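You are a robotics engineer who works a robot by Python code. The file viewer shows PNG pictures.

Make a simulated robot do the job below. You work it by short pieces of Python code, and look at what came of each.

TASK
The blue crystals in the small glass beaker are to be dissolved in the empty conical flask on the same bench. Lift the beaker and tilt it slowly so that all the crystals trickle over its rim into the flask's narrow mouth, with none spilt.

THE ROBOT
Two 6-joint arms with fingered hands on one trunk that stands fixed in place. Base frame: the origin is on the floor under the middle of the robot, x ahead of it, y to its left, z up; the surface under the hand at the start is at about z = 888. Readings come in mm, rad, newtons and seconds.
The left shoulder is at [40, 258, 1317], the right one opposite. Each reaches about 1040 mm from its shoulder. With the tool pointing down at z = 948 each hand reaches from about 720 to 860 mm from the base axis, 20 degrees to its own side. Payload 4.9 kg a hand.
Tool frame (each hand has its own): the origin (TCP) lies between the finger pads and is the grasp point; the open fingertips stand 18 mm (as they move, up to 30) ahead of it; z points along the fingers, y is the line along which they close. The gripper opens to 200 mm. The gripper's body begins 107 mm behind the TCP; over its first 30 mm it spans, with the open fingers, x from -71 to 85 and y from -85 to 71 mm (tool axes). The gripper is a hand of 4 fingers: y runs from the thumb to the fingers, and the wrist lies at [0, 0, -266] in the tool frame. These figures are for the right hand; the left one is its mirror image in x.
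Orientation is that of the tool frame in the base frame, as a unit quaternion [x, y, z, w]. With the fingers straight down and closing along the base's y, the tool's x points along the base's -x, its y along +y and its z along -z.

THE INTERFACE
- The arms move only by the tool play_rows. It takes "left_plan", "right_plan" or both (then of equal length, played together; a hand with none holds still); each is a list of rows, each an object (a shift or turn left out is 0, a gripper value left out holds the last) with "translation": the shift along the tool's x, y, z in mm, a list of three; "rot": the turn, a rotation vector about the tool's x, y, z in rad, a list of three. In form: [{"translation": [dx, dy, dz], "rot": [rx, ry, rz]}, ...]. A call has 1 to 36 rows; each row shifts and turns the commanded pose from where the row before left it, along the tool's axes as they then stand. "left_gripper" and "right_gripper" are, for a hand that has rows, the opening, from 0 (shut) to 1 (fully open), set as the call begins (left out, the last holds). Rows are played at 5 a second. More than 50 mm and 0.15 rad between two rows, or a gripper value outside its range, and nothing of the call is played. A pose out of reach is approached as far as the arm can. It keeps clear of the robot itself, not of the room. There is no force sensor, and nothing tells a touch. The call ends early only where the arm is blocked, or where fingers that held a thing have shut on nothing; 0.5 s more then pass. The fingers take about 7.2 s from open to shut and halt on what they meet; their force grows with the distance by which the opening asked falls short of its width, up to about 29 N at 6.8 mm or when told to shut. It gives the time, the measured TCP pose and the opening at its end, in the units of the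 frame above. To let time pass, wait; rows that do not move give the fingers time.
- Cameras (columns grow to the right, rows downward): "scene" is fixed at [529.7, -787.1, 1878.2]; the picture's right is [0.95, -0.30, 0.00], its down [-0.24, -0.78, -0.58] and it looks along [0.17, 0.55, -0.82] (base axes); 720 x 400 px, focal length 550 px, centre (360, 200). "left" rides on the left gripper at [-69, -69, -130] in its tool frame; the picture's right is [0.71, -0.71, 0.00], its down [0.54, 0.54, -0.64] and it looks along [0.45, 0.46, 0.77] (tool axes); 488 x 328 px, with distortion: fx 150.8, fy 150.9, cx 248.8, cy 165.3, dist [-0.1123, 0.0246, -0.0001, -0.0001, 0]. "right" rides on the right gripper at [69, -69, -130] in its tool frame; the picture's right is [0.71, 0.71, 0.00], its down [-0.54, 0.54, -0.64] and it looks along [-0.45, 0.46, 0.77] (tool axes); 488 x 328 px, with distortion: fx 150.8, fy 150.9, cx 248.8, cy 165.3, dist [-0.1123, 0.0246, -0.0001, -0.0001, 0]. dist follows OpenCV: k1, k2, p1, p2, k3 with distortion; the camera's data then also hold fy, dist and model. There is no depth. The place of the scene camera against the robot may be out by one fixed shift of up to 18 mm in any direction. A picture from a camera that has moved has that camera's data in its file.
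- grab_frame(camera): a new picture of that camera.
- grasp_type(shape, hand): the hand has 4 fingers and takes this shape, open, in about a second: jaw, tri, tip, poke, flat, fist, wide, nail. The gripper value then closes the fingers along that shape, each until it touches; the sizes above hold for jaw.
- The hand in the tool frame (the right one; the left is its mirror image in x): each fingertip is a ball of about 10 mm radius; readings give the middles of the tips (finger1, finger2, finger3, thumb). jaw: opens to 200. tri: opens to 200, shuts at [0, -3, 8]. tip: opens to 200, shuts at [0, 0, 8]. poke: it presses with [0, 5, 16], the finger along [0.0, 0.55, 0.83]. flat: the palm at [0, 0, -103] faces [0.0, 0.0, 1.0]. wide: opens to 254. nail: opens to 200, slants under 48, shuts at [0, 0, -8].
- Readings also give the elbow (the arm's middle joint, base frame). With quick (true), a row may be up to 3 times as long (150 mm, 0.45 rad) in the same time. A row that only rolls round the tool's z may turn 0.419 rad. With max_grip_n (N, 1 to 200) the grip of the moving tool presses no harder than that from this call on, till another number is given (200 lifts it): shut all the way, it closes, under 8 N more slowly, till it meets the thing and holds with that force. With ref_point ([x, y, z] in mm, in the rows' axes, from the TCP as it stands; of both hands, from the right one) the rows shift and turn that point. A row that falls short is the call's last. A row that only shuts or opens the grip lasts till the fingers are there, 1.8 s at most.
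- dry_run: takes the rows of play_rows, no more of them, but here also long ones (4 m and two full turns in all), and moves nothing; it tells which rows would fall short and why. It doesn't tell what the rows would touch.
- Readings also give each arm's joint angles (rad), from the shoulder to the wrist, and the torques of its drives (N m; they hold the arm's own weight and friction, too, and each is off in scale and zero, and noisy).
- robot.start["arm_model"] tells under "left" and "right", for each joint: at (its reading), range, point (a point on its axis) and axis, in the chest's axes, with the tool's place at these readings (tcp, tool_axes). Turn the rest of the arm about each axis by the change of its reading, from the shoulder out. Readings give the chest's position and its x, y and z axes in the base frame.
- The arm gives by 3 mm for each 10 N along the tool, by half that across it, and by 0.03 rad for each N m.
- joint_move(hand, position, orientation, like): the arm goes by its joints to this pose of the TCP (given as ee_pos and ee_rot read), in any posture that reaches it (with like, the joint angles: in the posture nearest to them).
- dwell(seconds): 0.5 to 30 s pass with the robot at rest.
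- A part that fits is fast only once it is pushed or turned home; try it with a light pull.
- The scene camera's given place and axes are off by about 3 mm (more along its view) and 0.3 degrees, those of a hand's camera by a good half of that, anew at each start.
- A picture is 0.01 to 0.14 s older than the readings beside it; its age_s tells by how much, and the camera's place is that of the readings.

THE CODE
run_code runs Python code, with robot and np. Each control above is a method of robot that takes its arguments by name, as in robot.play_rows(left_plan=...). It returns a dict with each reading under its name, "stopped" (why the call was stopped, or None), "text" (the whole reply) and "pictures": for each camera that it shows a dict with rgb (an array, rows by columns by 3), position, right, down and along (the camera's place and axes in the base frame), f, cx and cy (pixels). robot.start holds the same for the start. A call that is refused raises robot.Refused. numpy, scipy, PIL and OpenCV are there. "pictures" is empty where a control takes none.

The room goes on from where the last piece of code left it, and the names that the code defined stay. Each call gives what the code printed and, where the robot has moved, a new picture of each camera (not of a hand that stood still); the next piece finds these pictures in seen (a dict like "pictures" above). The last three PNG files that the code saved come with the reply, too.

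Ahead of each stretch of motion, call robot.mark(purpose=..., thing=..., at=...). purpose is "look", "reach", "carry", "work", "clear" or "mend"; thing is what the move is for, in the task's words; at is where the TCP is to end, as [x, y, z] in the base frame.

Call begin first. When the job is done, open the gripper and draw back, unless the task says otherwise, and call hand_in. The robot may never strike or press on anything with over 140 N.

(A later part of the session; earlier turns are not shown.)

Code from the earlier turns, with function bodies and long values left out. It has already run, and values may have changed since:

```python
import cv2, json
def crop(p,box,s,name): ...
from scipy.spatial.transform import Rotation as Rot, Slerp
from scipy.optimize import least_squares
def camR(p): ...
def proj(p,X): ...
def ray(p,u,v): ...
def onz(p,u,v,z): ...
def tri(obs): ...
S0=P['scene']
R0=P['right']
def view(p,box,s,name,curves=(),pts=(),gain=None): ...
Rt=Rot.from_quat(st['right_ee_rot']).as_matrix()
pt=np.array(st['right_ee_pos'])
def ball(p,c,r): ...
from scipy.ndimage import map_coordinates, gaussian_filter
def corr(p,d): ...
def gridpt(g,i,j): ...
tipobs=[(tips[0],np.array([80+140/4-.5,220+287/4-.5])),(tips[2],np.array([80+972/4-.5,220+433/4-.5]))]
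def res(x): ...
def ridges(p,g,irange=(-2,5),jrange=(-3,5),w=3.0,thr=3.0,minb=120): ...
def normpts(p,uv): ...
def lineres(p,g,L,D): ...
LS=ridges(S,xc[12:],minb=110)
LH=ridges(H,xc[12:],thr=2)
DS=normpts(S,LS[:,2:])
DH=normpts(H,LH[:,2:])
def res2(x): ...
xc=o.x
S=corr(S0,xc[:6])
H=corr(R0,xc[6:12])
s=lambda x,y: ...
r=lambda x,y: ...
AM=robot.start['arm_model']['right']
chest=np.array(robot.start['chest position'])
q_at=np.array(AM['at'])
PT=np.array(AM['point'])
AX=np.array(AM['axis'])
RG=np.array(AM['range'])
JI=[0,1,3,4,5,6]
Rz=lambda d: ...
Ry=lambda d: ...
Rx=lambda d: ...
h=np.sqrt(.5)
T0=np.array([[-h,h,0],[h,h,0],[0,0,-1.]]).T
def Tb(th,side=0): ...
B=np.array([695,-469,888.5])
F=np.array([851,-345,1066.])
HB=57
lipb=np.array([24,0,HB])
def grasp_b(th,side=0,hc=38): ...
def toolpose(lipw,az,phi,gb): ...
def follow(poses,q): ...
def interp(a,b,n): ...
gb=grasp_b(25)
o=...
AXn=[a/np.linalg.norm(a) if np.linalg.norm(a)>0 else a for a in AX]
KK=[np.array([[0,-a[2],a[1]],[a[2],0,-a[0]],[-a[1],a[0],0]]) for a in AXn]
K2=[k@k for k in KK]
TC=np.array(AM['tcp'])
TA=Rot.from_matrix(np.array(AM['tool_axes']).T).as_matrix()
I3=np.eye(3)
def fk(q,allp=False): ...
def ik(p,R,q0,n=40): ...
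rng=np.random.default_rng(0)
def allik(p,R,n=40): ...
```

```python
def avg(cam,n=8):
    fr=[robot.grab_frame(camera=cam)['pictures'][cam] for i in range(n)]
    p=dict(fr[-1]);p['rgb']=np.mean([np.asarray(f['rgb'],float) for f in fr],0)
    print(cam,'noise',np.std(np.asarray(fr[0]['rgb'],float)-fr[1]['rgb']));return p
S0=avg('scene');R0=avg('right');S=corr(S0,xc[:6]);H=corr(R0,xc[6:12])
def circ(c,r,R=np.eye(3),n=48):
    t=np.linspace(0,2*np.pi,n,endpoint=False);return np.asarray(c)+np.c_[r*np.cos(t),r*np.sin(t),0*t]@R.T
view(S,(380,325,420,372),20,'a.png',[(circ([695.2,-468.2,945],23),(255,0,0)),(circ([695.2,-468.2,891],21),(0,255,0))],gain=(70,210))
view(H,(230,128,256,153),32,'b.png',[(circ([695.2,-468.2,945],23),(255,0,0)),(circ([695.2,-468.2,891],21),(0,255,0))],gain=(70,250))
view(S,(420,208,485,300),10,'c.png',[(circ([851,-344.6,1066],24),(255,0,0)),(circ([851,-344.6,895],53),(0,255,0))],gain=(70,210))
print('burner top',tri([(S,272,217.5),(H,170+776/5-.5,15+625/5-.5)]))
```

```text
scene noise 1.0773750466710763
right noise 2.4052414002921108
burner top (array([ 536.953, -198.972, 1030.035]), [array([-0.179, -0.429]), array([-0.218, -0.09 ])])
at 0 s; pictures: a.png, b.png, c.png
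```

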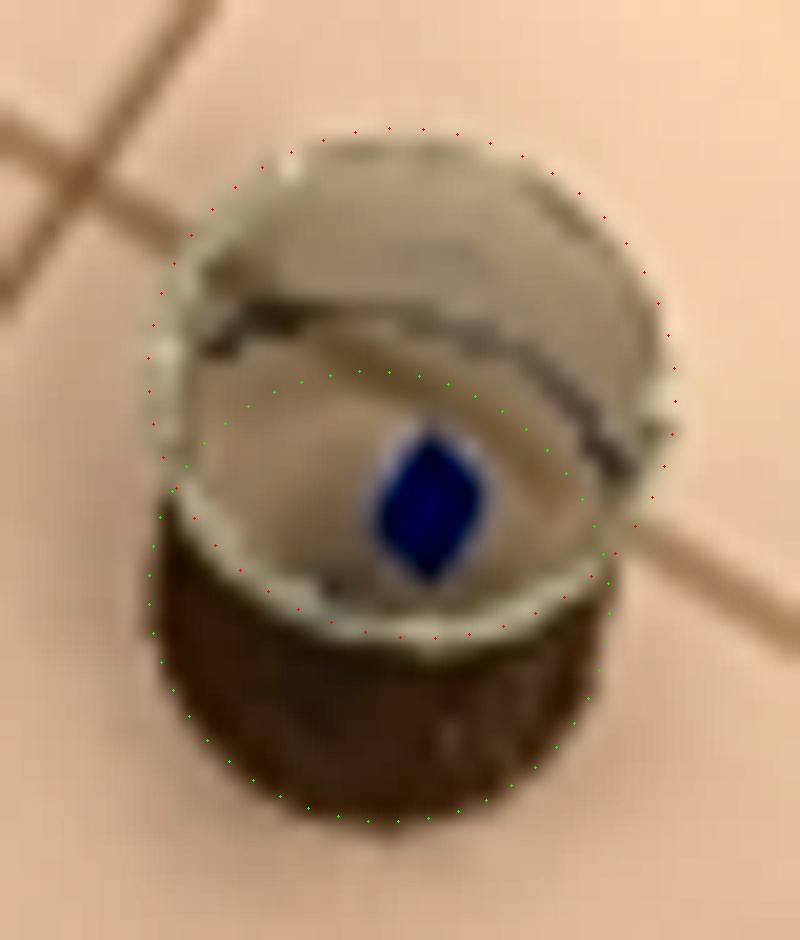

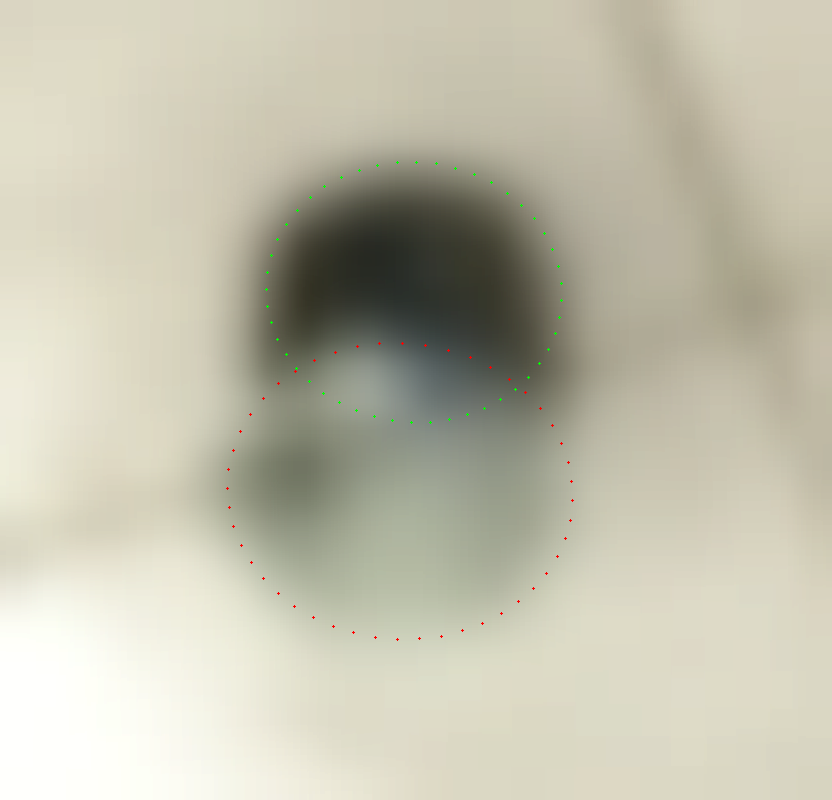

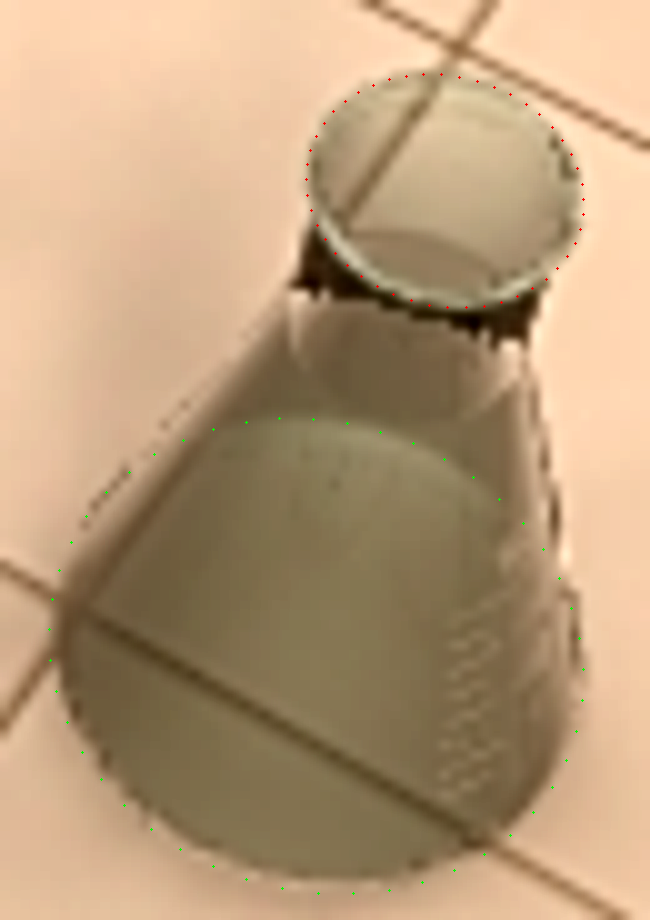

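```python
def fingers(gb,rb=21.):
    # tool-frame finger axes, closed on the beaker wall
    out=[]
    for d in np.array([[1,0,0],[0,1,0],[-1,0,0],[0,-1,0.]]):
        for r in np.arange(50,20,-.1):
            tip=d*r+[0,0,-100+np.sqrt(120**2-(r-58)**2)]
            if np.hypot(*(gb[0]+gb[1]@tip)[:2])<=rb+10: break
        out.append(np.linspace(tip,d*58+[0,0,-100],40))
    return np.array(out)
frad=np.r_[np.linspace(10,12,6),np.full(34,12.5)]
prof=np.r_[np.linspace([24,0],[22,-40],30),np.linspace([22,-40],[52,-170],60)]
def dflask(X):
    rz=np.c_[np.hypot(X[:,0]-F[0],X[:,1]-F[1]),X[:,2]-F[2]]
    return np.linalg.norm(rz[:,None]-prof[None],axis=2).min(1)
def grasp_b(th,side=0,hc=40):
    R=Tb(th,side);return np.array([0,0,hc])-17*R[:,2],R
lipb=np.array([23,0,HB])
bk=np.concatenate([circ([0,0,z],21 if z<HB else 23,n=36) for z in np.linspace(0,HB,20)])
for th,hc_ in[(0,30),(15,40),(20,40),(25,41),(30,40)]:
    gb=grasp_b(th,hc=hc_);fg=fingers(gb);row=[]
    for ph in(70,80,90,100,110,120,130,140):
        for gap in range(3,60):
            lw=F+[10,0,gap];p,R=toolpose(lw,180,ph,gb)
            c=min((dflask(f@R.T+p)-frad).min() for f in fg);cb=dflask((bk-lipb)@(Rz(180)@Ry(ph)).T+lw).min()
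            if c>3 and cb>3 and gap>34*np.tan(np.radians(90-ph)): break
        row.append(gap)
    print(th,hc_,row,(gb[0]+fg[:,0]@gb[1].T)[:,2])
gb=grasp_b(25,hc=41)
for az0 in(-90,-70,-50,-25,0,30,60):
    G=toolpose(B+Rz(az0)@lipb,az0,0,gb);pre=G[0]-110*G[1][:,2]
    q,e=ik(pre,G[1],[0.6,0.3,0,1.4,0.9,-2.1,0.3]);qg,eg=ik(*G,q)
    path=np.array([fk(q_at+(q-q_at)*t)[0] for t in np.linspace(0,1,21)]);u=(pre-pt)/np.linalg.norm(pre-pt)
    dev=np.linalg.norm(np.cross(path-pt,u),axis=1)
    print(az0,pre,q,round(e,1),qg,'dev',dev.max().round(),path[[5,10,15]].round().tolist())
```

```text
0 30 [19, 19, 21, 25, 30, 36, 44, 55] [30.077 30.077 30.077 30.077]
15 40 [14, 13, 13, 14, 18, 22, 28, 35] [34.199 45.729 45.729 34.199]
20 40 [14, 12, 11, 12, 15, 19, 24, 30] [32.166 47.595 47.595 32.166]
25 41 [13, 12, 11, 11, 13, 16, 21, 27] [31.053 50.467 50.467 31.053]
30 40 [13, 11, 10, 9, 11, 14, 18, 23] [27.908 51.349 51.349 27.908]
-90 [ 695.    -415.327 1044.601] [ 0.855  0.087  0.     1.287  0.911 -2.862  1.841] 15.5 [ 0.745  0.167  0.     1.201  0.593 -2.414  1.482] dev 413.0 [[670.0, -572.0, 1471.0], [695.0, -820.0, 1470.0], [709.0, -754.0, 1122.0]]
-70 [ 676.643 -418.564 1044.601] [ 0.718  0.131  0.     1.535  0.908 -2.804  1.416] 0.0 [ 0.63   0.208  0.     1.388  0.613 -2.302  1.091] dev 365.0 [[669.0, -534.0, 1440.0], [713.0, -742.0, 1465.0], [708.0, -719.0, 1154.0]]
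-50 [ 660.5   -427.884 1044.601] [ 0.608  0.242  0.     1.714  1.039 -2.7    1.065] 0.0 [ 0.538  0.284  0.     1.522  0.714 -2.187  0.728] dev 331.0 [[662.0, -500.0, 1421.0], [720.0, -680.0, 1464.0], [710.0, -688.0, 1179.0]]
-25 [ 646.356 -446.317 1044.601] [ 0.503  0.48   0.     1.825  1.279 -2.471  0.637] 0.0 [ 0.458  0.42   0.     1.603  0.923 -2.039  0.295] dev 308.0 [[650.0, -470.0, 1412.0], [721.0, -625.0, 1470.0], [712.0, -667.0, 1212.0]]
0 [ 641.327 -469.    1044.601] [ 0.441  0.727  0.     1.795  1.496 -2.165  0.12 ] 0.0 [ 0.431  0.552  0.     1.581  1.169 -1.915 -0.163] dev 306.0 [[637.0, -456.0, 1415.0], [717.0, -603.0, 1487.0], [717.0, -675.0, 1245.0]]
30 [ 648.518 -495.836 1044.601] [ 0.506  0.818  0.     1.58   1.747 -2.094 -0.52 ] 0.0 [ 0.497  0.621  0.     1.422  1.452 -1.925 -0.731] dev 346.0 [[637.0, -473.0, 1451.0], [706.0, -665.0, 1525.0], [712.0, -740.0, 1249.0]]
60 [ 668.164 -515.482 1044.601] [ 0.759  0.706  0.     1.204  1.91  -2.405 -1.012] 0.0 [ 0.678  0.584  0.     1.139  1.636 -2.148 -1.234] dev 435.0 [[645.0, -531.0, 1520.0], [662.0, -822.0, 1566.0], [681.0, -837.0, 1206.0]]
at 0 s; pictures: none, as the robot has not moved
```

```python
def rows_from(poses,start):
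    p0,Rr=start;rows=[]
    for p,R in poses:
        rows.append({'translation':(Rr.T@(p-p0)).tolist(),'rot':Rot.from_matrix(Rr.T@R).as_rotvec().tolist()});p0,Rr=p,R
    return rows
def segd(a,b,X):
    t=np.clip((X-a)@(b-a)/((b-a)@(b-a)),0,1);return np.linalg.norm(a+t[:,None]*(b-a)-X,axis=1).min()
burner=np.linspace([537,-199,888],[537,-199,1032],10)
az0=-40
G=toolpose(B+Rz(az0)@lipb,az0,0,gb);pre=G[0]-110*G[1][:,2]
qpre,e=ik(pre,G[1],[0.6,0.3,0,1.4,0.9,-2.1,0.3]);qg,eg=ik(*G,qpre);print(pre,qpre,qg)
for azp in(-150,-160,-170):
    lip0=B+Rz(az0)@lipb
    ps=[toolpose(lip0+(F+[10,3,18]-lip0)*t,az0+(azp-az0)*t,70*t*t,gb) for t in np.linspace(0,1,9)[1:]]+[toolpose(F+[10,3,18],azp,ph,gb) for ph in (80,90,100,110,120,130,140)]
    print(azp)
    for i,(q,e) in enumerate(follow(ps,qg)):
        a=fk(q,True)[2];print('   ',i,q,round(e,1),a[3].round(),a[5].round(),round(segd(a[3],a[5],burner)))
print(robot.dry_run(right_plan=rows_from(interp((pt,Rt),(pre,G[1]),10),(pt,Rt)))['text'])
```

```text
[ 653.884 -434.5   1044.601] [ 0.562  0.326  0.     1.775  1.135 -2.628  0.901] [ 0.501  0.335  0.     1.566  0.79  -2.128  0.555]
-150
    0 [ 0.64   0.21   0.     1.426  0.663 -2.243  0.803] 0.0 [ 285. -336. 1044.] [ 650. -355. 1206.] 186
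    1 [ 0.809  0.14   0.     1.212  0.64  -2.342  1.086] 0.0 [ 331. -310. 1086.] [ 702. -334. 1231.] 174
    2 [ 1.005  0.117  0.     0.932  0.693 -2.379  1.365] 0.0 [ 371. -302. 1146.] [ 753. -332. 1258.] 192
    3 [ 1.228  0.126  0.     0.581  0.732 -2.273  1.555] 0.0 [ 401. -305. 1224.] [ 792. -350. 1287.] 241
    4 [ 1.548  0.155  0.     0.035  0.647 -1.901  1.558] 6.3 [ 410. -316. 1341.] [ 804. -378. 1314.] 330
    5 [ 1.451  0.202  0.     0.249  0.898 -1.963  1.814] 2.5 [ 408. -333. 1306.] [ 799. -412. 1325.] 320
    6 [ 1.194  0.258  0.     0.725  1.162 -1.989  2.129] 0.0 [ 389. -354. 1215.] [ 764. -435. 1324.] 276
    7 [ 0.947  0.303  0.     1.117  1.188 -1.717  2.297] 0.0 [ 349. -370. 1135.] [ 708. -431. 1300.] 255
    8 [ 0.818  0.363  0.     1.238  1.272 -1.513  2.203] 0.0 [ 318. -391. 1102.] [ 678. -448. 1266.] 264
    9 [ 0.702  0.414  0.     1.311  1.363 -1.282  2.066] 0.0 [ 287. -408. 1077.] [ 653. -462. 1226.] 273
    10 [ 0.604  0.447  0.     1.339  1.493 -1.052  1.869] 0.0 [ 259. -420. 1059.] [ 635. -473. 1183.] 276
    11 [ 0.53   0.456  0.     1.324  1.705 -0.863  1.586] 0.0 [ 239. -423. 1045.] [ 623. -479. 1136.] 274
    12 [ 0.49   0.44   0.     1.264  2.036 -0.766  1.213] 0.0 [ 229. -417. 1034.] [ 619. -482. 1087.] 268
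    13 [ 0.486  0.404  0.     1.157  2.427 -0.802  0.834] 0.0 [ 230. -405. 1029.] [ 622. -480. 1039.] 260
    14 [ 0.525  0.357  0.     0.995  2.769 -0.968  0.567] 0.0 [ 245. -389. 1031.] [ 633. -474.  992.] 248
-160
    0 [ 0.646  0.205  0.     1.417  0.654 -2.248  0.825] 0.0 [ 287. -334. 1045.] [ 652. -353. 1206.] 184
    1 [ 0.824  0.134  0.     1.187  0.63  -2.347  1.131] 0.0 [ 335. -308. 1090.] [ 707. -332. 1231.] 173
    2 [ 1.029  0.113  0.     0.886  0.679 -2.372  1.426] 0.0 [ 376. -300. 1154.] [ 760. -332. 1258.] 195
    3 [ 1.269  0.125  0.     0.504  0.699 -2.23   1.616] 0.0 [ 404. -305. 1238.] [ 798. -350. 1287.] 250
    4 [ 1.426  0.157  0.     0.27   0.744 -2.065  1.752] 78.0 [ 410. -317. 1296.] [ 804. -378. 1314.] 301
    5 [ 1.598  0.198  0.     0.035  0.753 -1.744  1.809] 35.4 [ 406. -332. 1360.] [ 797. -410. 1351.] 361
    6 [ 2.967  0.36   0.     0.035 -2.862  2.862 -3.002] 1206.5 [  69. -390. 1667.] [ 153. -530. 2031.] 811
    7 [ 2.967  0.555  0.     0.035 -2.862  2.862 -3.002] 1189.6 [  64. -455. 1635.] [ 141. -665. 1965.] 808
    8 [ 2.967  0.725  0.     0.035 -2.862  2.862 -3.002] 1169.1 [  57. -506. 1598.] [ 128. -770. 1889.] 803
    9 [ 2.967  0.862  0.     0.035 -2.862  2.862 -3.002] 1150.1 [  51. -542. 1562.] [ 114. -844. 1814.] 797
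    10 [ 2.967  0.959  0.     0.035 -2.862  2.862 -3.002] 1133.9 [  46. -564. 1534.] [ 104. -890. 1756.] 791
    11 [ 2.967  1.023  0.     0.035 -2.862  2.862 -3.002] 1120.8 [  42. -577. 1514.] [  97. -917. 1716.] 787
    12 [ 2.967  1.065  0.     0.035 -2.862  2.862 -3.002] 1110.3 [  40. -585. 1501.] [  92. -933. 1688.] 785
    13 [ 2.967  1.093  0.     0.035 -2.862  2.862 -3.002] 1102.4 [  39. -590. 1492.] [  89. -944. 1669.] 783
    14 [ 2.967  1.112  0.     0.035 -2.862  2.862 -3.002] 1096.8 [  37. -593. 1485.] [  87. -950. 1656.] 781
-170
    0 [ 0.652  0.199  0.     1.407  0.646 -2.253  0.847] 0.0 [ 289. -332. 1046.] [ 655. -351. 1206.] 182
    1 [ 0.839  0.129  0.     1.161  0.62  -2.352  1.176] 0.0 [ 338. -306. 1094.] [ 713. -330. 1231.] 172
    2 [ 1.055  0.11   0.     0.837  0.665 -2.362  1.486] 0.0 [ 380. -299. 1163.] [ 766. -331. 1258.] 198
    3 [ 1.321  0.124  0.     0.403  0.658 -2.17   1.668] 0.0 [ 408. -305. 1257.] [ 803. -351. 1287.] 262
    4 [ 1.661  0.154  0.     0.035  0.535 -1.732  1.677] 7.8 [ 405. -316. 1383.] [ 799. -377. 1399.] 380
    5 [ 2.967  0.342  0.     0.035 -2.862  2.862 -3.002] 1220.7 [  70. -384. 1669.] [ 153. -517. 2036.] 811
    6 [ 2.967  0.549  0.     0.035 -2.862  2.862 -3.002] 1205.2 [  64. -453. 1636.] [ 142. -661. 1968.] 808
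    7 [ 2.967  0.719  0.     0.035 -2.862  2.862 -3.002] 1188.8 [  57. -504. 1599.] [ 128. -767. 1892.] 803
    8 [ 2.967  0.856  0.     0.035 -2.862  2.862 -3.002] 1168.5 [  51. -540. 1564.] [ 115. -841. 1818.] 797
    9 [ 2.967  0.951  0.     0.035 -2.862  2.862 -3.002] 1151.0 [  46. -562. 1536.] [ 105. -887. 1761.] 792
    10 [ 2.967  1.014  0.     0.035 -2.862  2.862 -3.002] 1136.4 [  43. -575. 1517.] [  98. -914. 1721.] 788
    11 [ 2.967  1.055  0.     0.035 -2.862  2.862 -3.002] 1124.4 [  41. -583. 1504.] [  93. -930. 1694.] 785
    12 [ 2.967  1.083  0.     0.035 -2.862  2.862 -3.002] 1114.7 [  39. -588. 1495.] [  90. -940. 1676.] 783
    13 [ 2.967  1.101  0.     0.035 -2.862  2.862 -3.002] 1107.3 [  38. -591. 1489.] [  88. -947. 1663.] 782
    14 [ 2.967  1.115  0.     0.035 -2.862  2.862 -3.002] 1102.1 [  37. -593. 1485.] [  86. -951. 1654.] 781
right hand would fall short: row 8, 9, 10 (row 8: joint 2 at its end (1 is at the shoulder); short by 35.0 mm and 0.087 rad; another posture of the arm reaches the last pose)
right fingertips at the last pose, as now bent (base frame): [[652.0, -333.0, 1005.0], [759.0, -423.0, 1070.0], [660.0, -541.0, 1070.0], [552.0, -451.0, 1004.0]]
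at 0 s; pictures: scene
```

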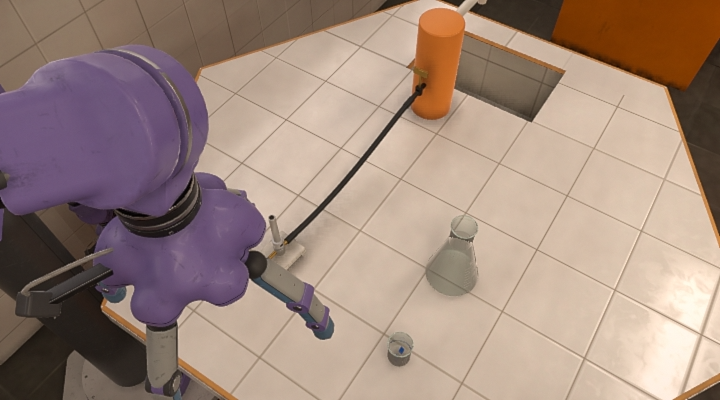

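```python
sm=lambda t:(lambda u:u*u*(3-2*u))(np.clip(t,0,1))
azp=-155;lip0=B+Rz(az0)@lipb;lp=F+[10,3,25]
ps=[toolpose(lip0+(lp-lip0)*np.array([sm((t-.3)/.7),sm((t-.3)/.7),sm(t/.85)]),az0+(azp-az0)*sm((t-.08)/.75),62*sm((t-.15)/.85),gb) for t in np.linspace(0,1,16)[1:]]
oo=follow(ps,qg)
for q,e in oo:
    a=fk(q,True)[2];print(q,round(e,1),round(segd(a[3],a[5],burner)))
if max(e for q,e in oo)<1:
    robot.mark(purpose='reach',thing='small glass beaker',at=G[0].tolist())
    try:
        r1=robot.joint_move(hand='right',position=pre.tolist(),orientation=Rot.from_matrix(G[1]).as_quat().tolist(),like=qpre.tolist())
        print(r1['text'])
    except robot.Refused as ex: print('refused',ex)
```

```text
[ 0.504  0.335  0.     1.569  0.795 -2.136  0.559] 0.0 222
[ 0.519  0.327  0.     1.567  0.795 -2.168  0.598] 0.0 221
[ 0.566  0.294  0.     1.535  0.779 -2.249  0.727] 0.0 214
[ 0.654  0.26   0.     1.451  0.813 -2.387  0.954] 0.0 209
[ 0.773  0.241  0.     1.316  0.919 -2.551  1.266] 0.0 213
[ 0.916  0.234  0.     1.13   1.054 -2.668  1.605] 0.0 225
[ 1.059  0.24   0.     0.929  1.132 -2.657  1.873] 0.0 246
[ 1.169  0.253  0.     0.774  1.146 -2.538  2.056] 0.0 269
[ 1.211  0.265  0.     0.733  1.156 -2.405  2.22 ] 0.0 283
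[ 1.188  0.271  0.     0.799  1.162 -2.286  2.373] 0.0 281
[ 1.14   0.267  0.     0.898  1.135 -2.163  2.479] 0.0 272
[ 1.097  0.256  0.     0.975  1.094 -2.043  2.515] 0.0 261
[ 1.068  0.249  0.     1.009  1.074 -1.94   2.483] 0.0 255
[ 1.051  0.244  0.     1.024  1.061 -1.869  2.452] 0.0 250
[ 1.045  0.242  0.     1.029  1.056 -1.842  2.441] 0.0 248
time: 8.9
left_ee_pos: [90.3, 337.6, 302.4]
left_ee_rot: [0.751, 0.655, 0.076, 0.012]
left_grip_width: 199.9
left_shape: jaw
left_fingertips: [[-109.2, 0.1, 7.3], [-0.2, 109.0, 8.1], [109.3, 0.6, 7.7], [0.2, -108.9, 7.9]]
left_joint angles: [-0.3, 0.08, 0.0, 0.62, 0.0, -0.22, 0.0]
left_joint torques: [-2.29, 2.76, -0.11, 2.81, -0.04, 0.16, 0.0]
left_elbow: [-41.0, 286.3, 949.9]
right_ee_pos: [655.0, -434.4, 1043.6]
right_ee_rot: [0.66, 0.72, 0.01, 0.214]
right_grip_width: 200.0
right_shape: jaw
right_fingertips: [[109.4, -0.3, 7.4], [-0.4, 109.4, 8.0], [-109.2, -0.4, 8.2], [0.3, -109.4, 7.8]]
right_joint angles: [0.565, 0.326, 0.0, 1.77, 1.134, -2.623, 0.897]
right_joint torques: [26.07, 6.96, 0.54, 10.16, -0.25, -0.09, 0.04]
right_elbow: [255.6, -380.2, 1035.4]
chest position: [1.0, -0.1, 1317.0]
chest axes: [[1.0, 0.0, 0.0], [0.0, 1.0, -0.0001], [0.0, 0.0001, 1.0]]
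at 9 s; pictures: scene, right
```

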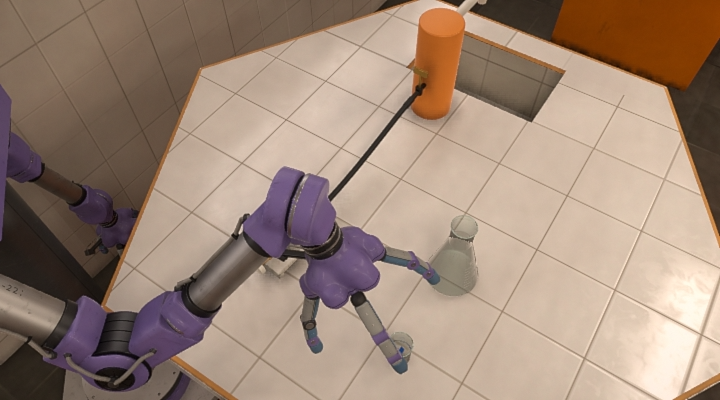

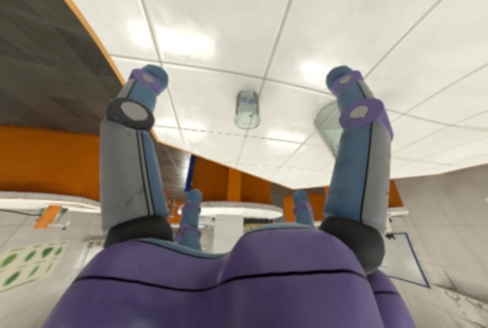

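```python
S1=avg('scene',3);R1=avg('right')
H1=corr(R1,xc[6:12])
gl=[(gridpt(xc[12:],k+0*np.arange(-3,4,.05),np.arange(-3,4,.05)),(0,0,255)) for k in(-1,0,1,2)]+[(gridpt(xc[12:],np.arange(-1,4,.05),k+0*np.arange(-1,4,.05)),(0,0,255)) for k in(-2,-1,0,1)]
view(H1,(80,0,420,190),4,'a.png',gl)
view(H1,(222,80,274,138),16,'b.png',[(circ([695.2,-468.2,945],23),(255,0,0)),(circ([695.2,-468.2,891],21),(0,255,0))])
view(H1,(222,80,274,138),16,'c.png',gain=(70,250))
print({a:b for a,b in R1.items() if a!='rgb'})
```

```text
scene noise 1.0795596663929554
right noise 4.084815800337787
{'position': array([ 544.4, -340.8, 1121.3]), 'right': array([0.641, 0.767, 0.001]), 'down': array([ 0.324, -0.272,  0.906]), 'along': array([ 0.696, -0.581, -0.423]), 'f': 150.8, 'cx': 248.8, 'cy': 165.3, 'fy': 150.9, 'dist': array([-0.112,  0.025, -0.   , -0.   ,  0.   ]), 'model': 'radial', 'age_s': 0.024}
at 9 s; pictures: a.png, b.png, c.png
```

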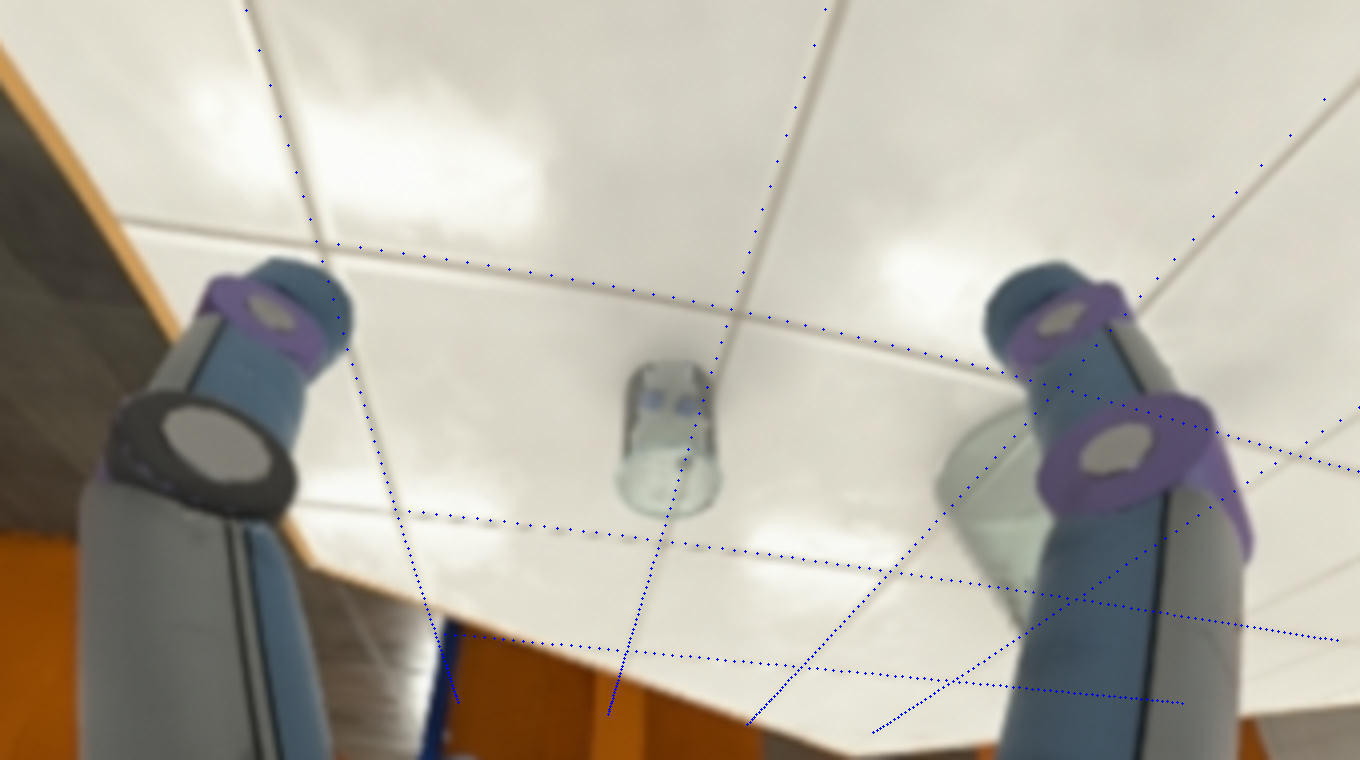

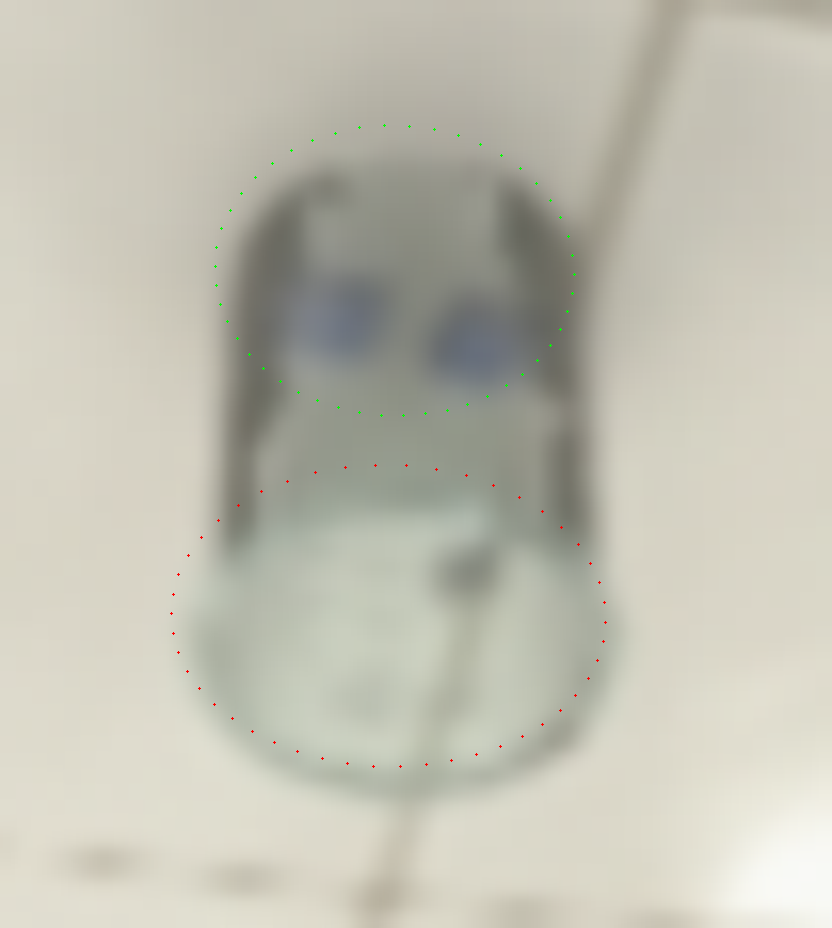

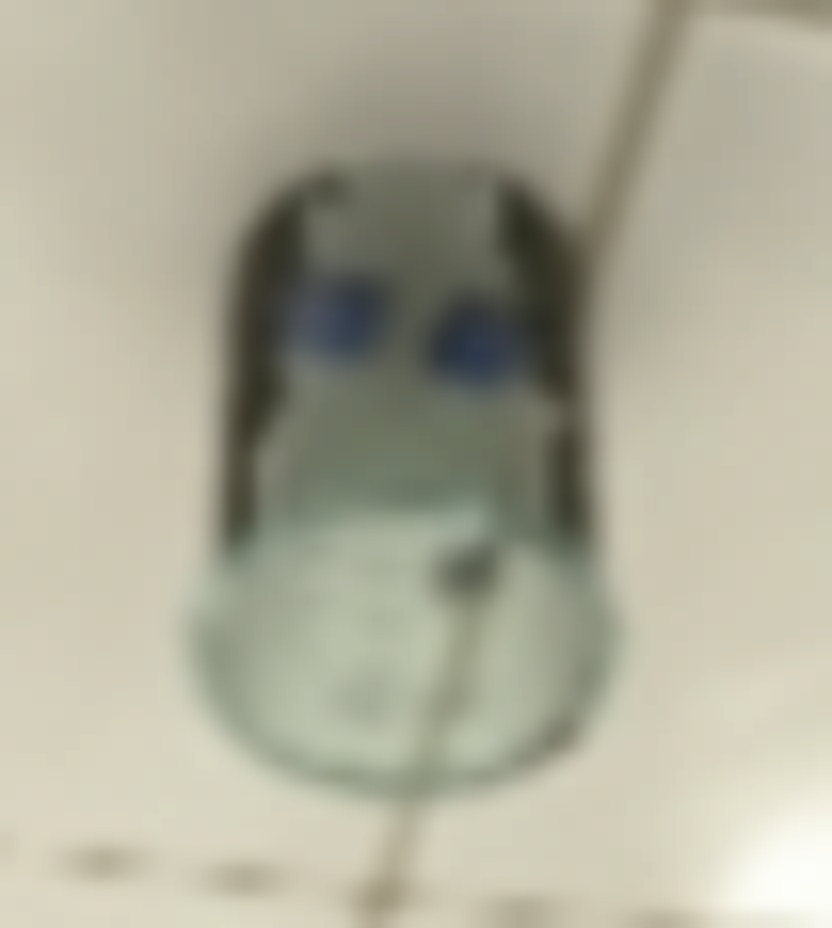

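```python
def pose(r): return np.array(r['right_ee_pos']),Rot.from_quat(r['right_ee_rot']).as_matrix()
def tipsw(r):
    p,R=pose(r);return np.array(r['right_fingertips'])@R.T+p
views=[(R0,LH,DH)]
L1=ridges(H1,xc[12:],w=6,thr=2.5);views.append((R1,L1,normpts(R1,L1[:,2:])));print(len(L1))
def bundle(x0):
    n=len(views);x0=np.r_[x0,np.zeros(18+6*n-len(x0))]
    def f(x):
        S=corr(S0,x[:6]);g=x[12:18]
        r=[lineres(S,g,LS,DS)/0.2]
        for i,(p,L,D) in enumerate(views):
            d=x[18+6*i:24+6*i];r+=[lineres(corr(p,x[6:12]+d),g,L,D)/0.3]
        r=[np.sign(a)*np.sqrt(2*np.log1p(a*a/2)) for a in r]
        for i in range(n):
            d=x[18+6*i:24+6*i];r+=[d[:3]/0.6,d[3:]/0.0015]
        for X,uv in tipobs: r+=[(proj(S,X)[0]-uv)/0.8]
        r+=[x[:3]/10,x[3:6]/0.005,x[6:9]/2,x[9:12]/0.004,[(g[5]-888)/5]]
        return np.concatenate(r)
    o=least_squares(f,x0,x_scale='jac');print(o.x.reshape(-1,6),o.cost);print(np.sqrt(np.diag(np.linalg.inv(o.jac.T@o.jac)))[:18].reshape(-1,6));return o.x
xb=bundle(xc)
def HC(i): return corr(views[i][0],xb[6:12]+xb[18+6*i:24+6*i])
S=corr(S0,xb[:6]);H1=HC(1);SS1=corr(S1,xb[:6])
print(np.median(np.abs(lineres(H1,xb[12:18],*views[1][1:]))))
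print('rim',tri([(S,380+410/20-.5,325+395/20-.5),(H1,222+403/16-.5,80+645/16-.5)]))
view(H1,(80,0,420,250),4,'a.png',[(ball(H1,c,10),(0,255,0)) for c in tipsw(r1)],pts=L1[:,2:])
view(SS1,(290,230,460,385),6,'b.png',[(ball(SS1,c,10),(255,0,0)) for c in tipsw(r1)])
```

```text
181
[[  -4.068   -3.001    6.16    -0.001   -0.001    0.005]
 [   0.732    2.055    0.059   -0.002    0.003   -0.004]
 [ 682.194 -422.381    0.673  164.012  164.091  891.516]
 [   0.588    0.476   -0.091    0.001    0.001   -0.   ]
 [  -0.522   -0.291    0.096   -0.001   -0.      -0.   ]] 98.6470216885056
[[0.827 0.712 1.521 0.    0.001 0.002]
 [0.845 1.213 0.788 0.001 0.002 0.002]
 [0.687 0.783 0.002 0.42  0.418 1.768]]
0.08612396695110876
rim (array([ 694.544, -469.874,  946.925]), [array([-0.092,  0.047]), array([0.074, 0.034])])
at 9 s; pictures: a.png, b.png
```

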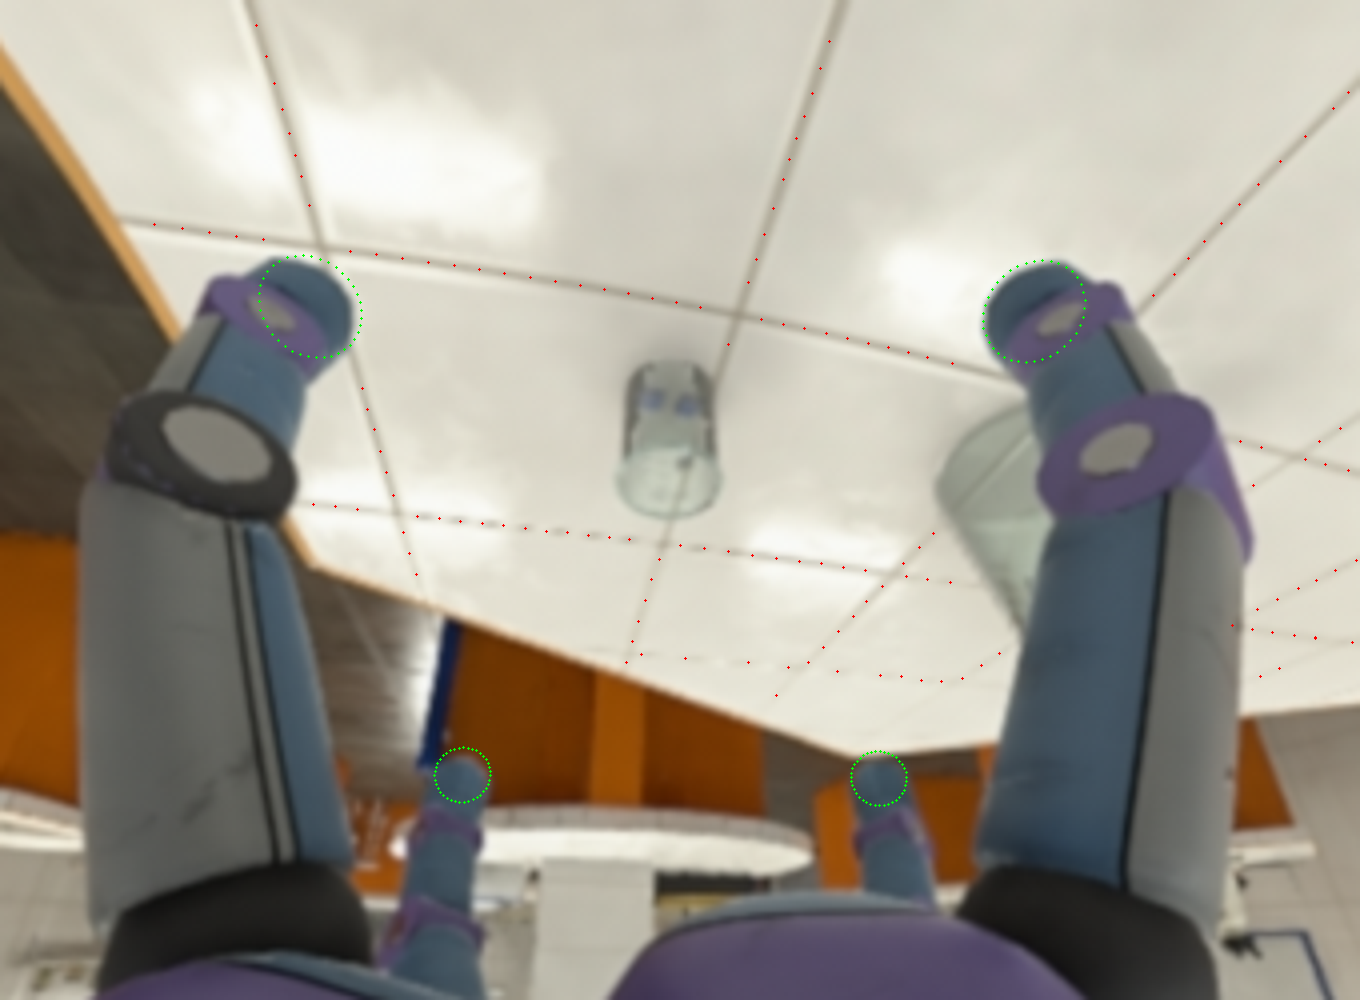

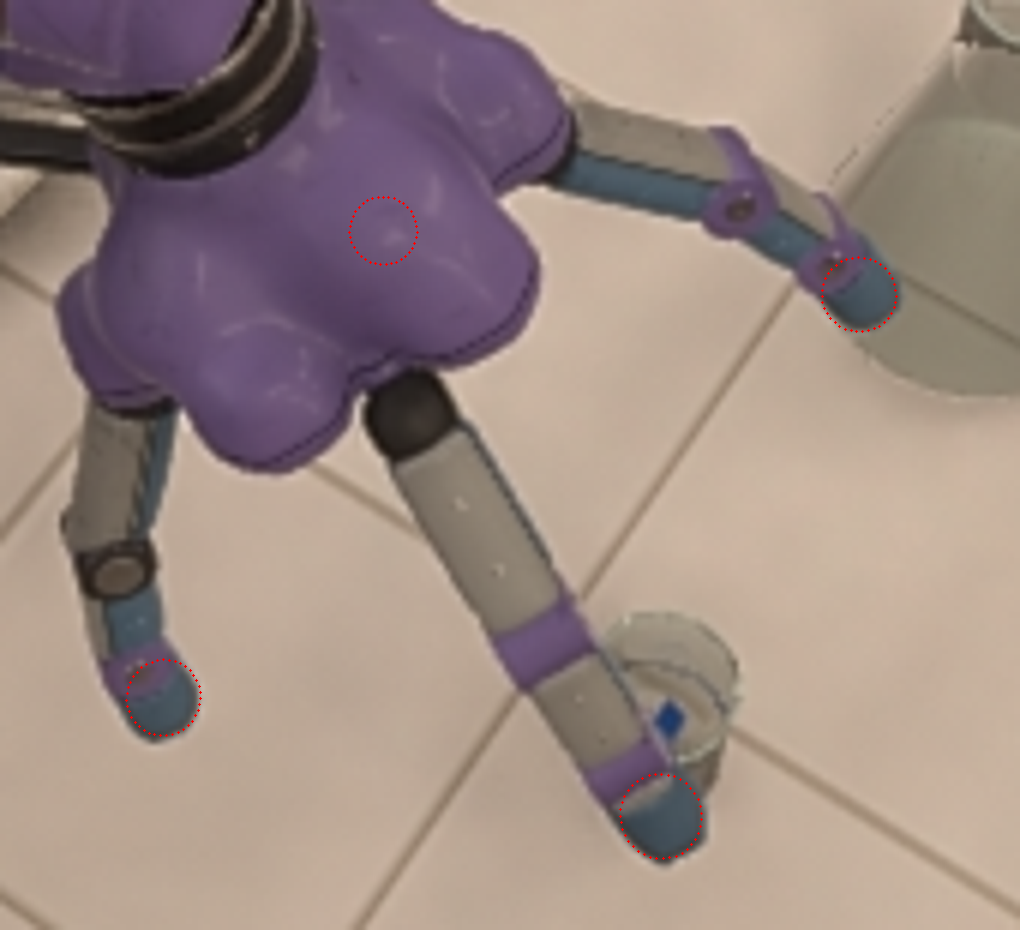

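```python
tw=tipsw(r1)
for i,uv in[(1,(861,294)),(2,(663,818)),(3,(162,700))]:
    tipobs.append((tw[i],np.array([290+uv[0]/6-.5,230+uv[1]/6-.5])))
htips=proj(H1,tw)+np.array([[2,2],[0,5],[0,6],[-7,2]])/4;print(htips)
def bundle(x0):
    n=len(views);x0=np.r_[x0,np.zeros(18+6*n-len(x0))]
    def f(x):
        S=corr(S0,x[:6]);g=x[12:18]
        r=[lineres(S,g,LS,DS)/0.2]
        for i,(p,L,D) in enumerate(views):
            d=x[18+6*i:24+6*i];r+=[lineres(corr(p,x[6:12]+d),g,L,D)/0.3]
        r=[np.sign(a)*np.sqrt(2*np.log1p(a*a/2)) for a in r]
        for i in range(n):
            d=x[18+6*i:24+6*i];r+=[d[:3]/0.6,d[3:]/0.0015]
        for X,uv in tipobs: r+=[(proj(S,X)[0]-uv)/0.7]
        r+=[(proj(corr(R1,x[6:12]),tw)-htips).ravel()/1.0]
        r+=[x[:3]/10,x[3:6]/0.005,x[6:9]/2,x[9:12]/0.004,[(g[5]-888)/5]]
        return np.concatenate(r)
    o=least_squares(f,x0,x_scale='jac');print(o.x.reshape(-1,6),o.cost);return o.x
xb=bundle(xb);S=corr(S0,xb[:6]);H1=HC(1)
rim,er=tri([(S,380+410/20-.5,325+395/20-.5),(H1,222+403/16-.5,80+645/16-.5)]);print(rim,er)
B=np.r_[rim[:2],xb[17]];HB=rim[2]-B[2];lipb=np.array([23,0,HB])
gb=grasp_b(25,hc=HB-18)
G=toolpose(B+Rz(az0)@lipb,az0,0,gb);print(B,HB,G[0])
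cmd=(pre.copy(),G[1].copy())
def play(poses,**kw):
    global cmd
    r=robot.play_rows(right_plan=rows_from(poses,cmd),**kw);cmd=poses[-1]
    p,R=pose(r)
    print('t',r['time'],'stopped',r['stopped'],'pos',p,'err',p-cmd[0],Rot.from_matrix(R@cmd[1].T).as_rotvec(),'grip',r['right_grip_width'])
    print(' tips',r['right_fingertips'],'\n q',r['right_joint angles'],'tq',r['right_joint torques'],'elbow',r['right_elbow'])
    return r
assert np.linalg.norm(rim-[695,-469.5,946])<4
robot.mark(purpose='reach',thing='small glass beaker',at=G[0].tolist())
r2=play([(pre+(G[0]-pre)*np.array([sm(t/.85),sm(t/.85),sm(t)]),G[1]) for t in np.linspace(0,1,21)[1:]],right_gripper=0.35)
```

```text
[[338.171  78.252]
 [299.226 195.348]
 [195.22  194.716]
 [155.752  77.064]]
[[  -4.35    -2.701    7.143   -0.001   -0.001    0.005]
 [   0.796    1.041    0.777   -0.002    0.002   -0.003]
 [ 682.155 -422.091    0.673  164.005  164.085  890.559]
 [   0.711    0.636   -0.014    0.       0.001   -0.   ]
 [  -0.391   -0.255   -0.325   -0.001   -0.      -0.   ]] 101.13644755250245
[ 694.474 -469.59   945.973] [array([-0.096,  0.052]), array([0.08 , 0.036])]
[ 694.474 -469.59   890.559] 55.414264300370746 [ 688.971 -464.972  943.38 ]
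t 15.4 stopped None pos [ 688.  -465.7  943.9] err [-0.971 -0.728  0.52 ] [ 0.003  0.001 -0.   ] grip 69.8
 tips [[44.2, -0.5, 7.6], [-0.7, 43.9, 8.1], [-44.3, 0.1, 8.2], [0.5, -45.3, 7.5]] 
 q [0.501, 0.339, 0.0, 1.562, 0.792, -2.122, 0.55] tq [26.85, 8.3, 0.53, 11.73, -0.35, 0.15, 0.01] elbow [238.0, -382.2, 1027.4]
at 15 s; pictures: scene, right
```

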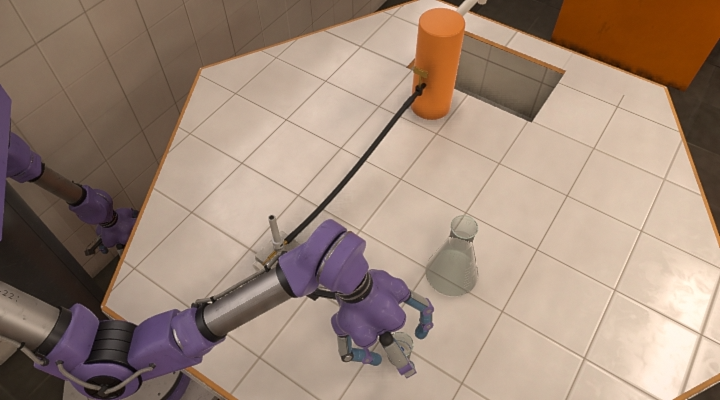

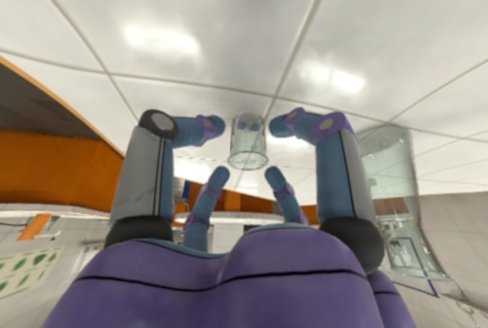

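```python
S2=avg('scene',3);R2=avg('right')
def addview(R,w=5):
    global xb
    L=ridges(corr(R,xb[6:12]),xb[12:18],w=w,thr=2.5);views.append((R,L,normpts(R,L[:,2:])));print(len(L));xb=bundle(xb);return HC(len(views)-1)
H2=addview(R2);SS2=corr(S2,xb[:6])
view(H2,(100,90,400,260),4,'a.png',[(ball(H2,c,10),(0,255,0)) for c in tipsw(r2)])
view(H2,(215,100,282,180),12,'b.png',[(circ(B+[0,0,HB],23),(255,0,0)),(circ(B+[0,0,2],21),(0,255,0))])
view(SS2,(325,280,445,390),8,'c.png',[(ball(SS2,c,10),(255,0,0)) for c in tipsw(r2)])
```

```text
scene noise 1.0796318988002793
right noise 4.038344380330789
139
[[  -4.327   -2.677    6.618   -0.001   -0.001    0.005]
 [   1.136    0.998    0.358   -0.003    0.001   -0.004]
 [ 682.257 -422.318    0.672  164.076  164.157  890.525]
 [   0.642    0.582    0.056    0.001    0.001   -0.   ]
 [  -0.658   -0.182    0.066   -0.       0.      -0.   ]
 [   0.548   -0.035   -0.704   -0.001   -0.      -0.   ]] 125.46466316736513
at 15 s; pictures: a.png, b.png, c.png
```

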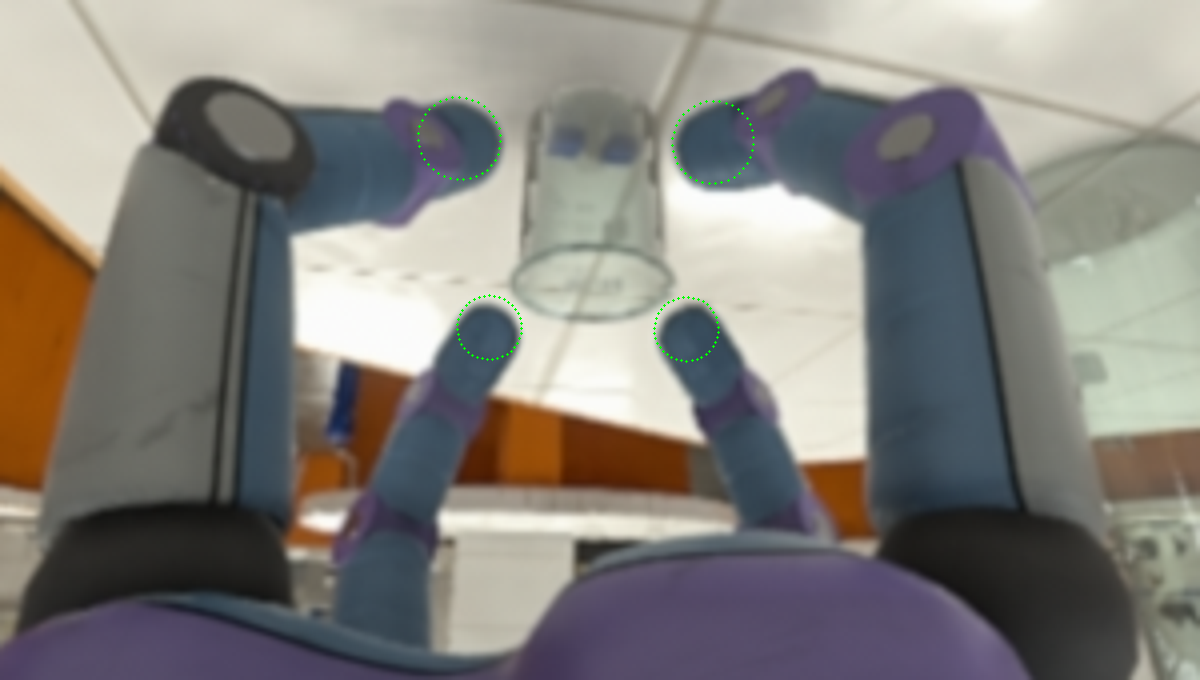

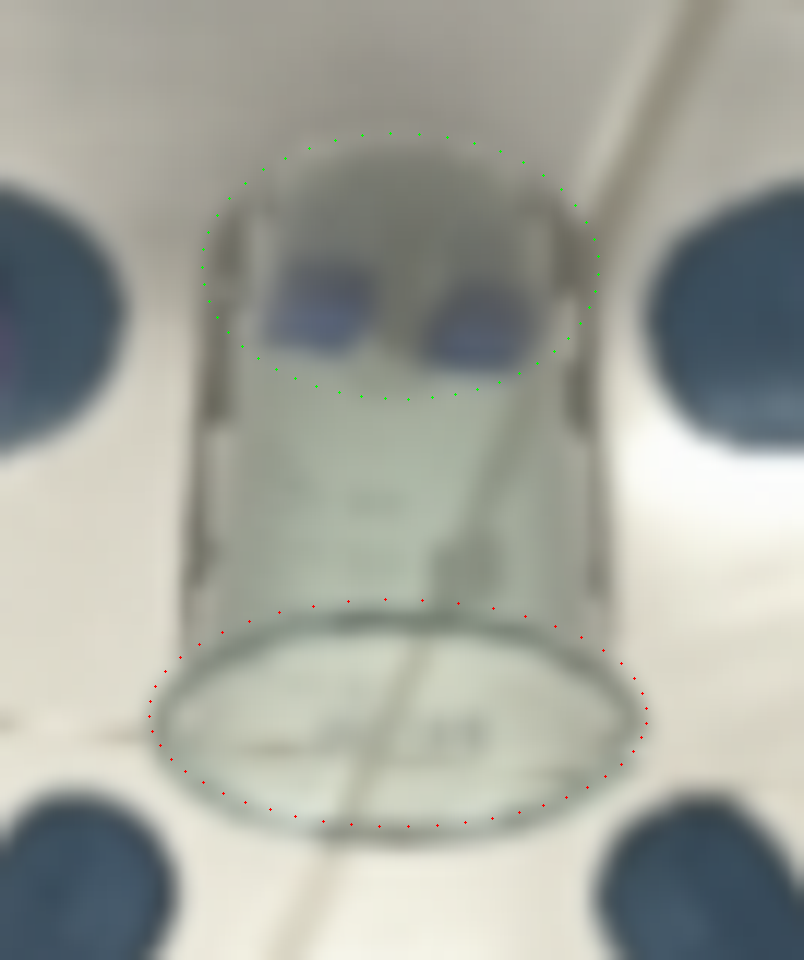

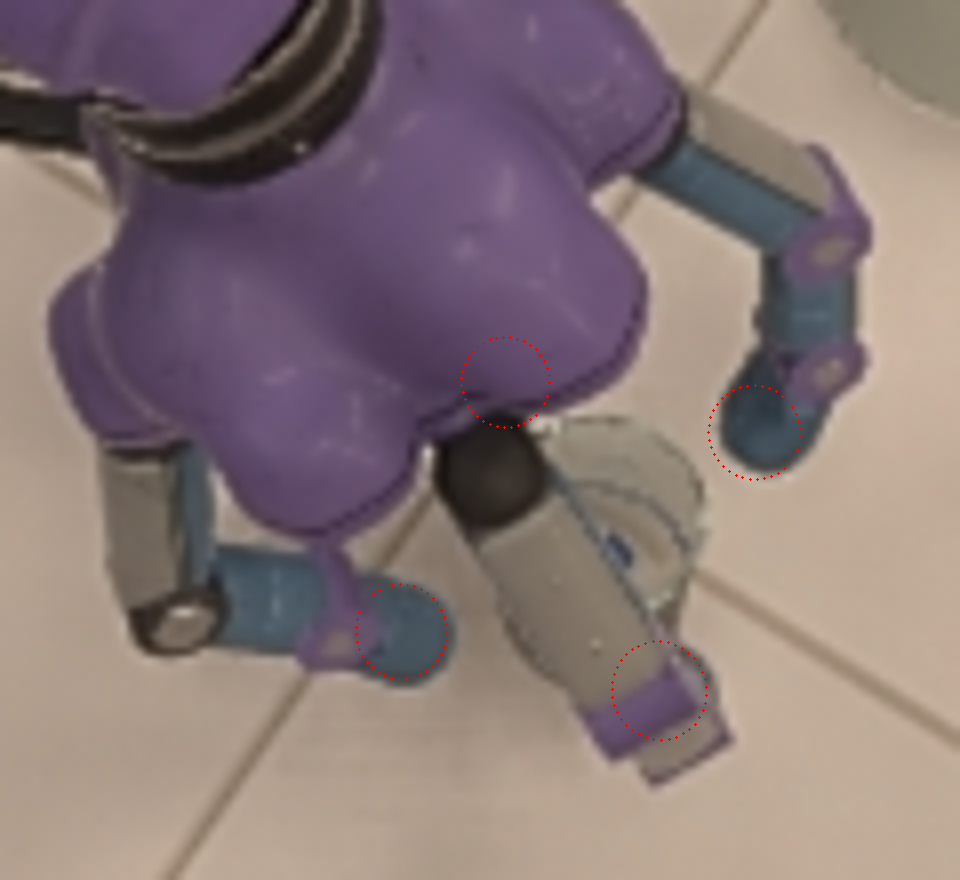

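```python
p2,Rr2=pose(r2)
def onplane(cam,u,v,ax,val,P_=None):
    p,R=P_ or (p2,Rr2);o=R.T@(cam['position']-p);d=R.T@ray(cam,u,v);return o+d*(val-o[ax])/d[ax]
for uv in[(905,135),(770,98)]: print('f1',onplane(H2,100+uv[0]/4-.5,90+uv[1]/4-.5,1,-11))
for uv in[(250,128),(430,135)]: print('th',onplane(H2,100+uv[0]/4-.5,90+uv[1]/4-.5,0,11))
for uv in[(830,250),(828,372)]: print('f2',onplane(SS2,325+uv[0]/8-.5,280+uv[1]/8-.5,0,-10))
print('f3 base',onplane(SS2,325+490/8-.5,280+472/8-.5,1,0))
for uv in[(182,627),(340,640)]: print('th',onplane(SS2,325+uv[0]/8-.5,280+uv[1]/8-.5,0,-11))
S=corr(S0,xb[:6])
rim,er=tri([(S,380+410/20-.5,325+395/20-.5),(HC(1),222+403/16-.5,80+645/16-.5),(H2,215+399/12-.5,100+727/12-.5)]);print(rim,er)
view(H2,(345,110,445,300),5,'a.png',[(circ([850.5,-345.5,1067],24),(255,0,0)),(circ([850.5,-345.5,897],52),(0,255,0))])
```

```text
f1 [ 76.149 -11.    -52.034]
f1 [ 62.654 -11.    -14.849]
th [ 11.    -77.573 -52.544]
th [ 11.    -54.469 -20.366]
f2 [-10.     78.777 -47.885]
f2 [-10.     64.936 -10.971]
f3 base [-51.34  -0.   -97.86]
th [-11.    -78.289 -49.869]
th [-11.    -54.174 -17.803]
[ 694.634 -469.781  945.866] [array([-0.074,  0.03 ]), array([0.11 , 0.005]), array([-0.097,  0.032])]
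at 15 s; pictures: a.png
```

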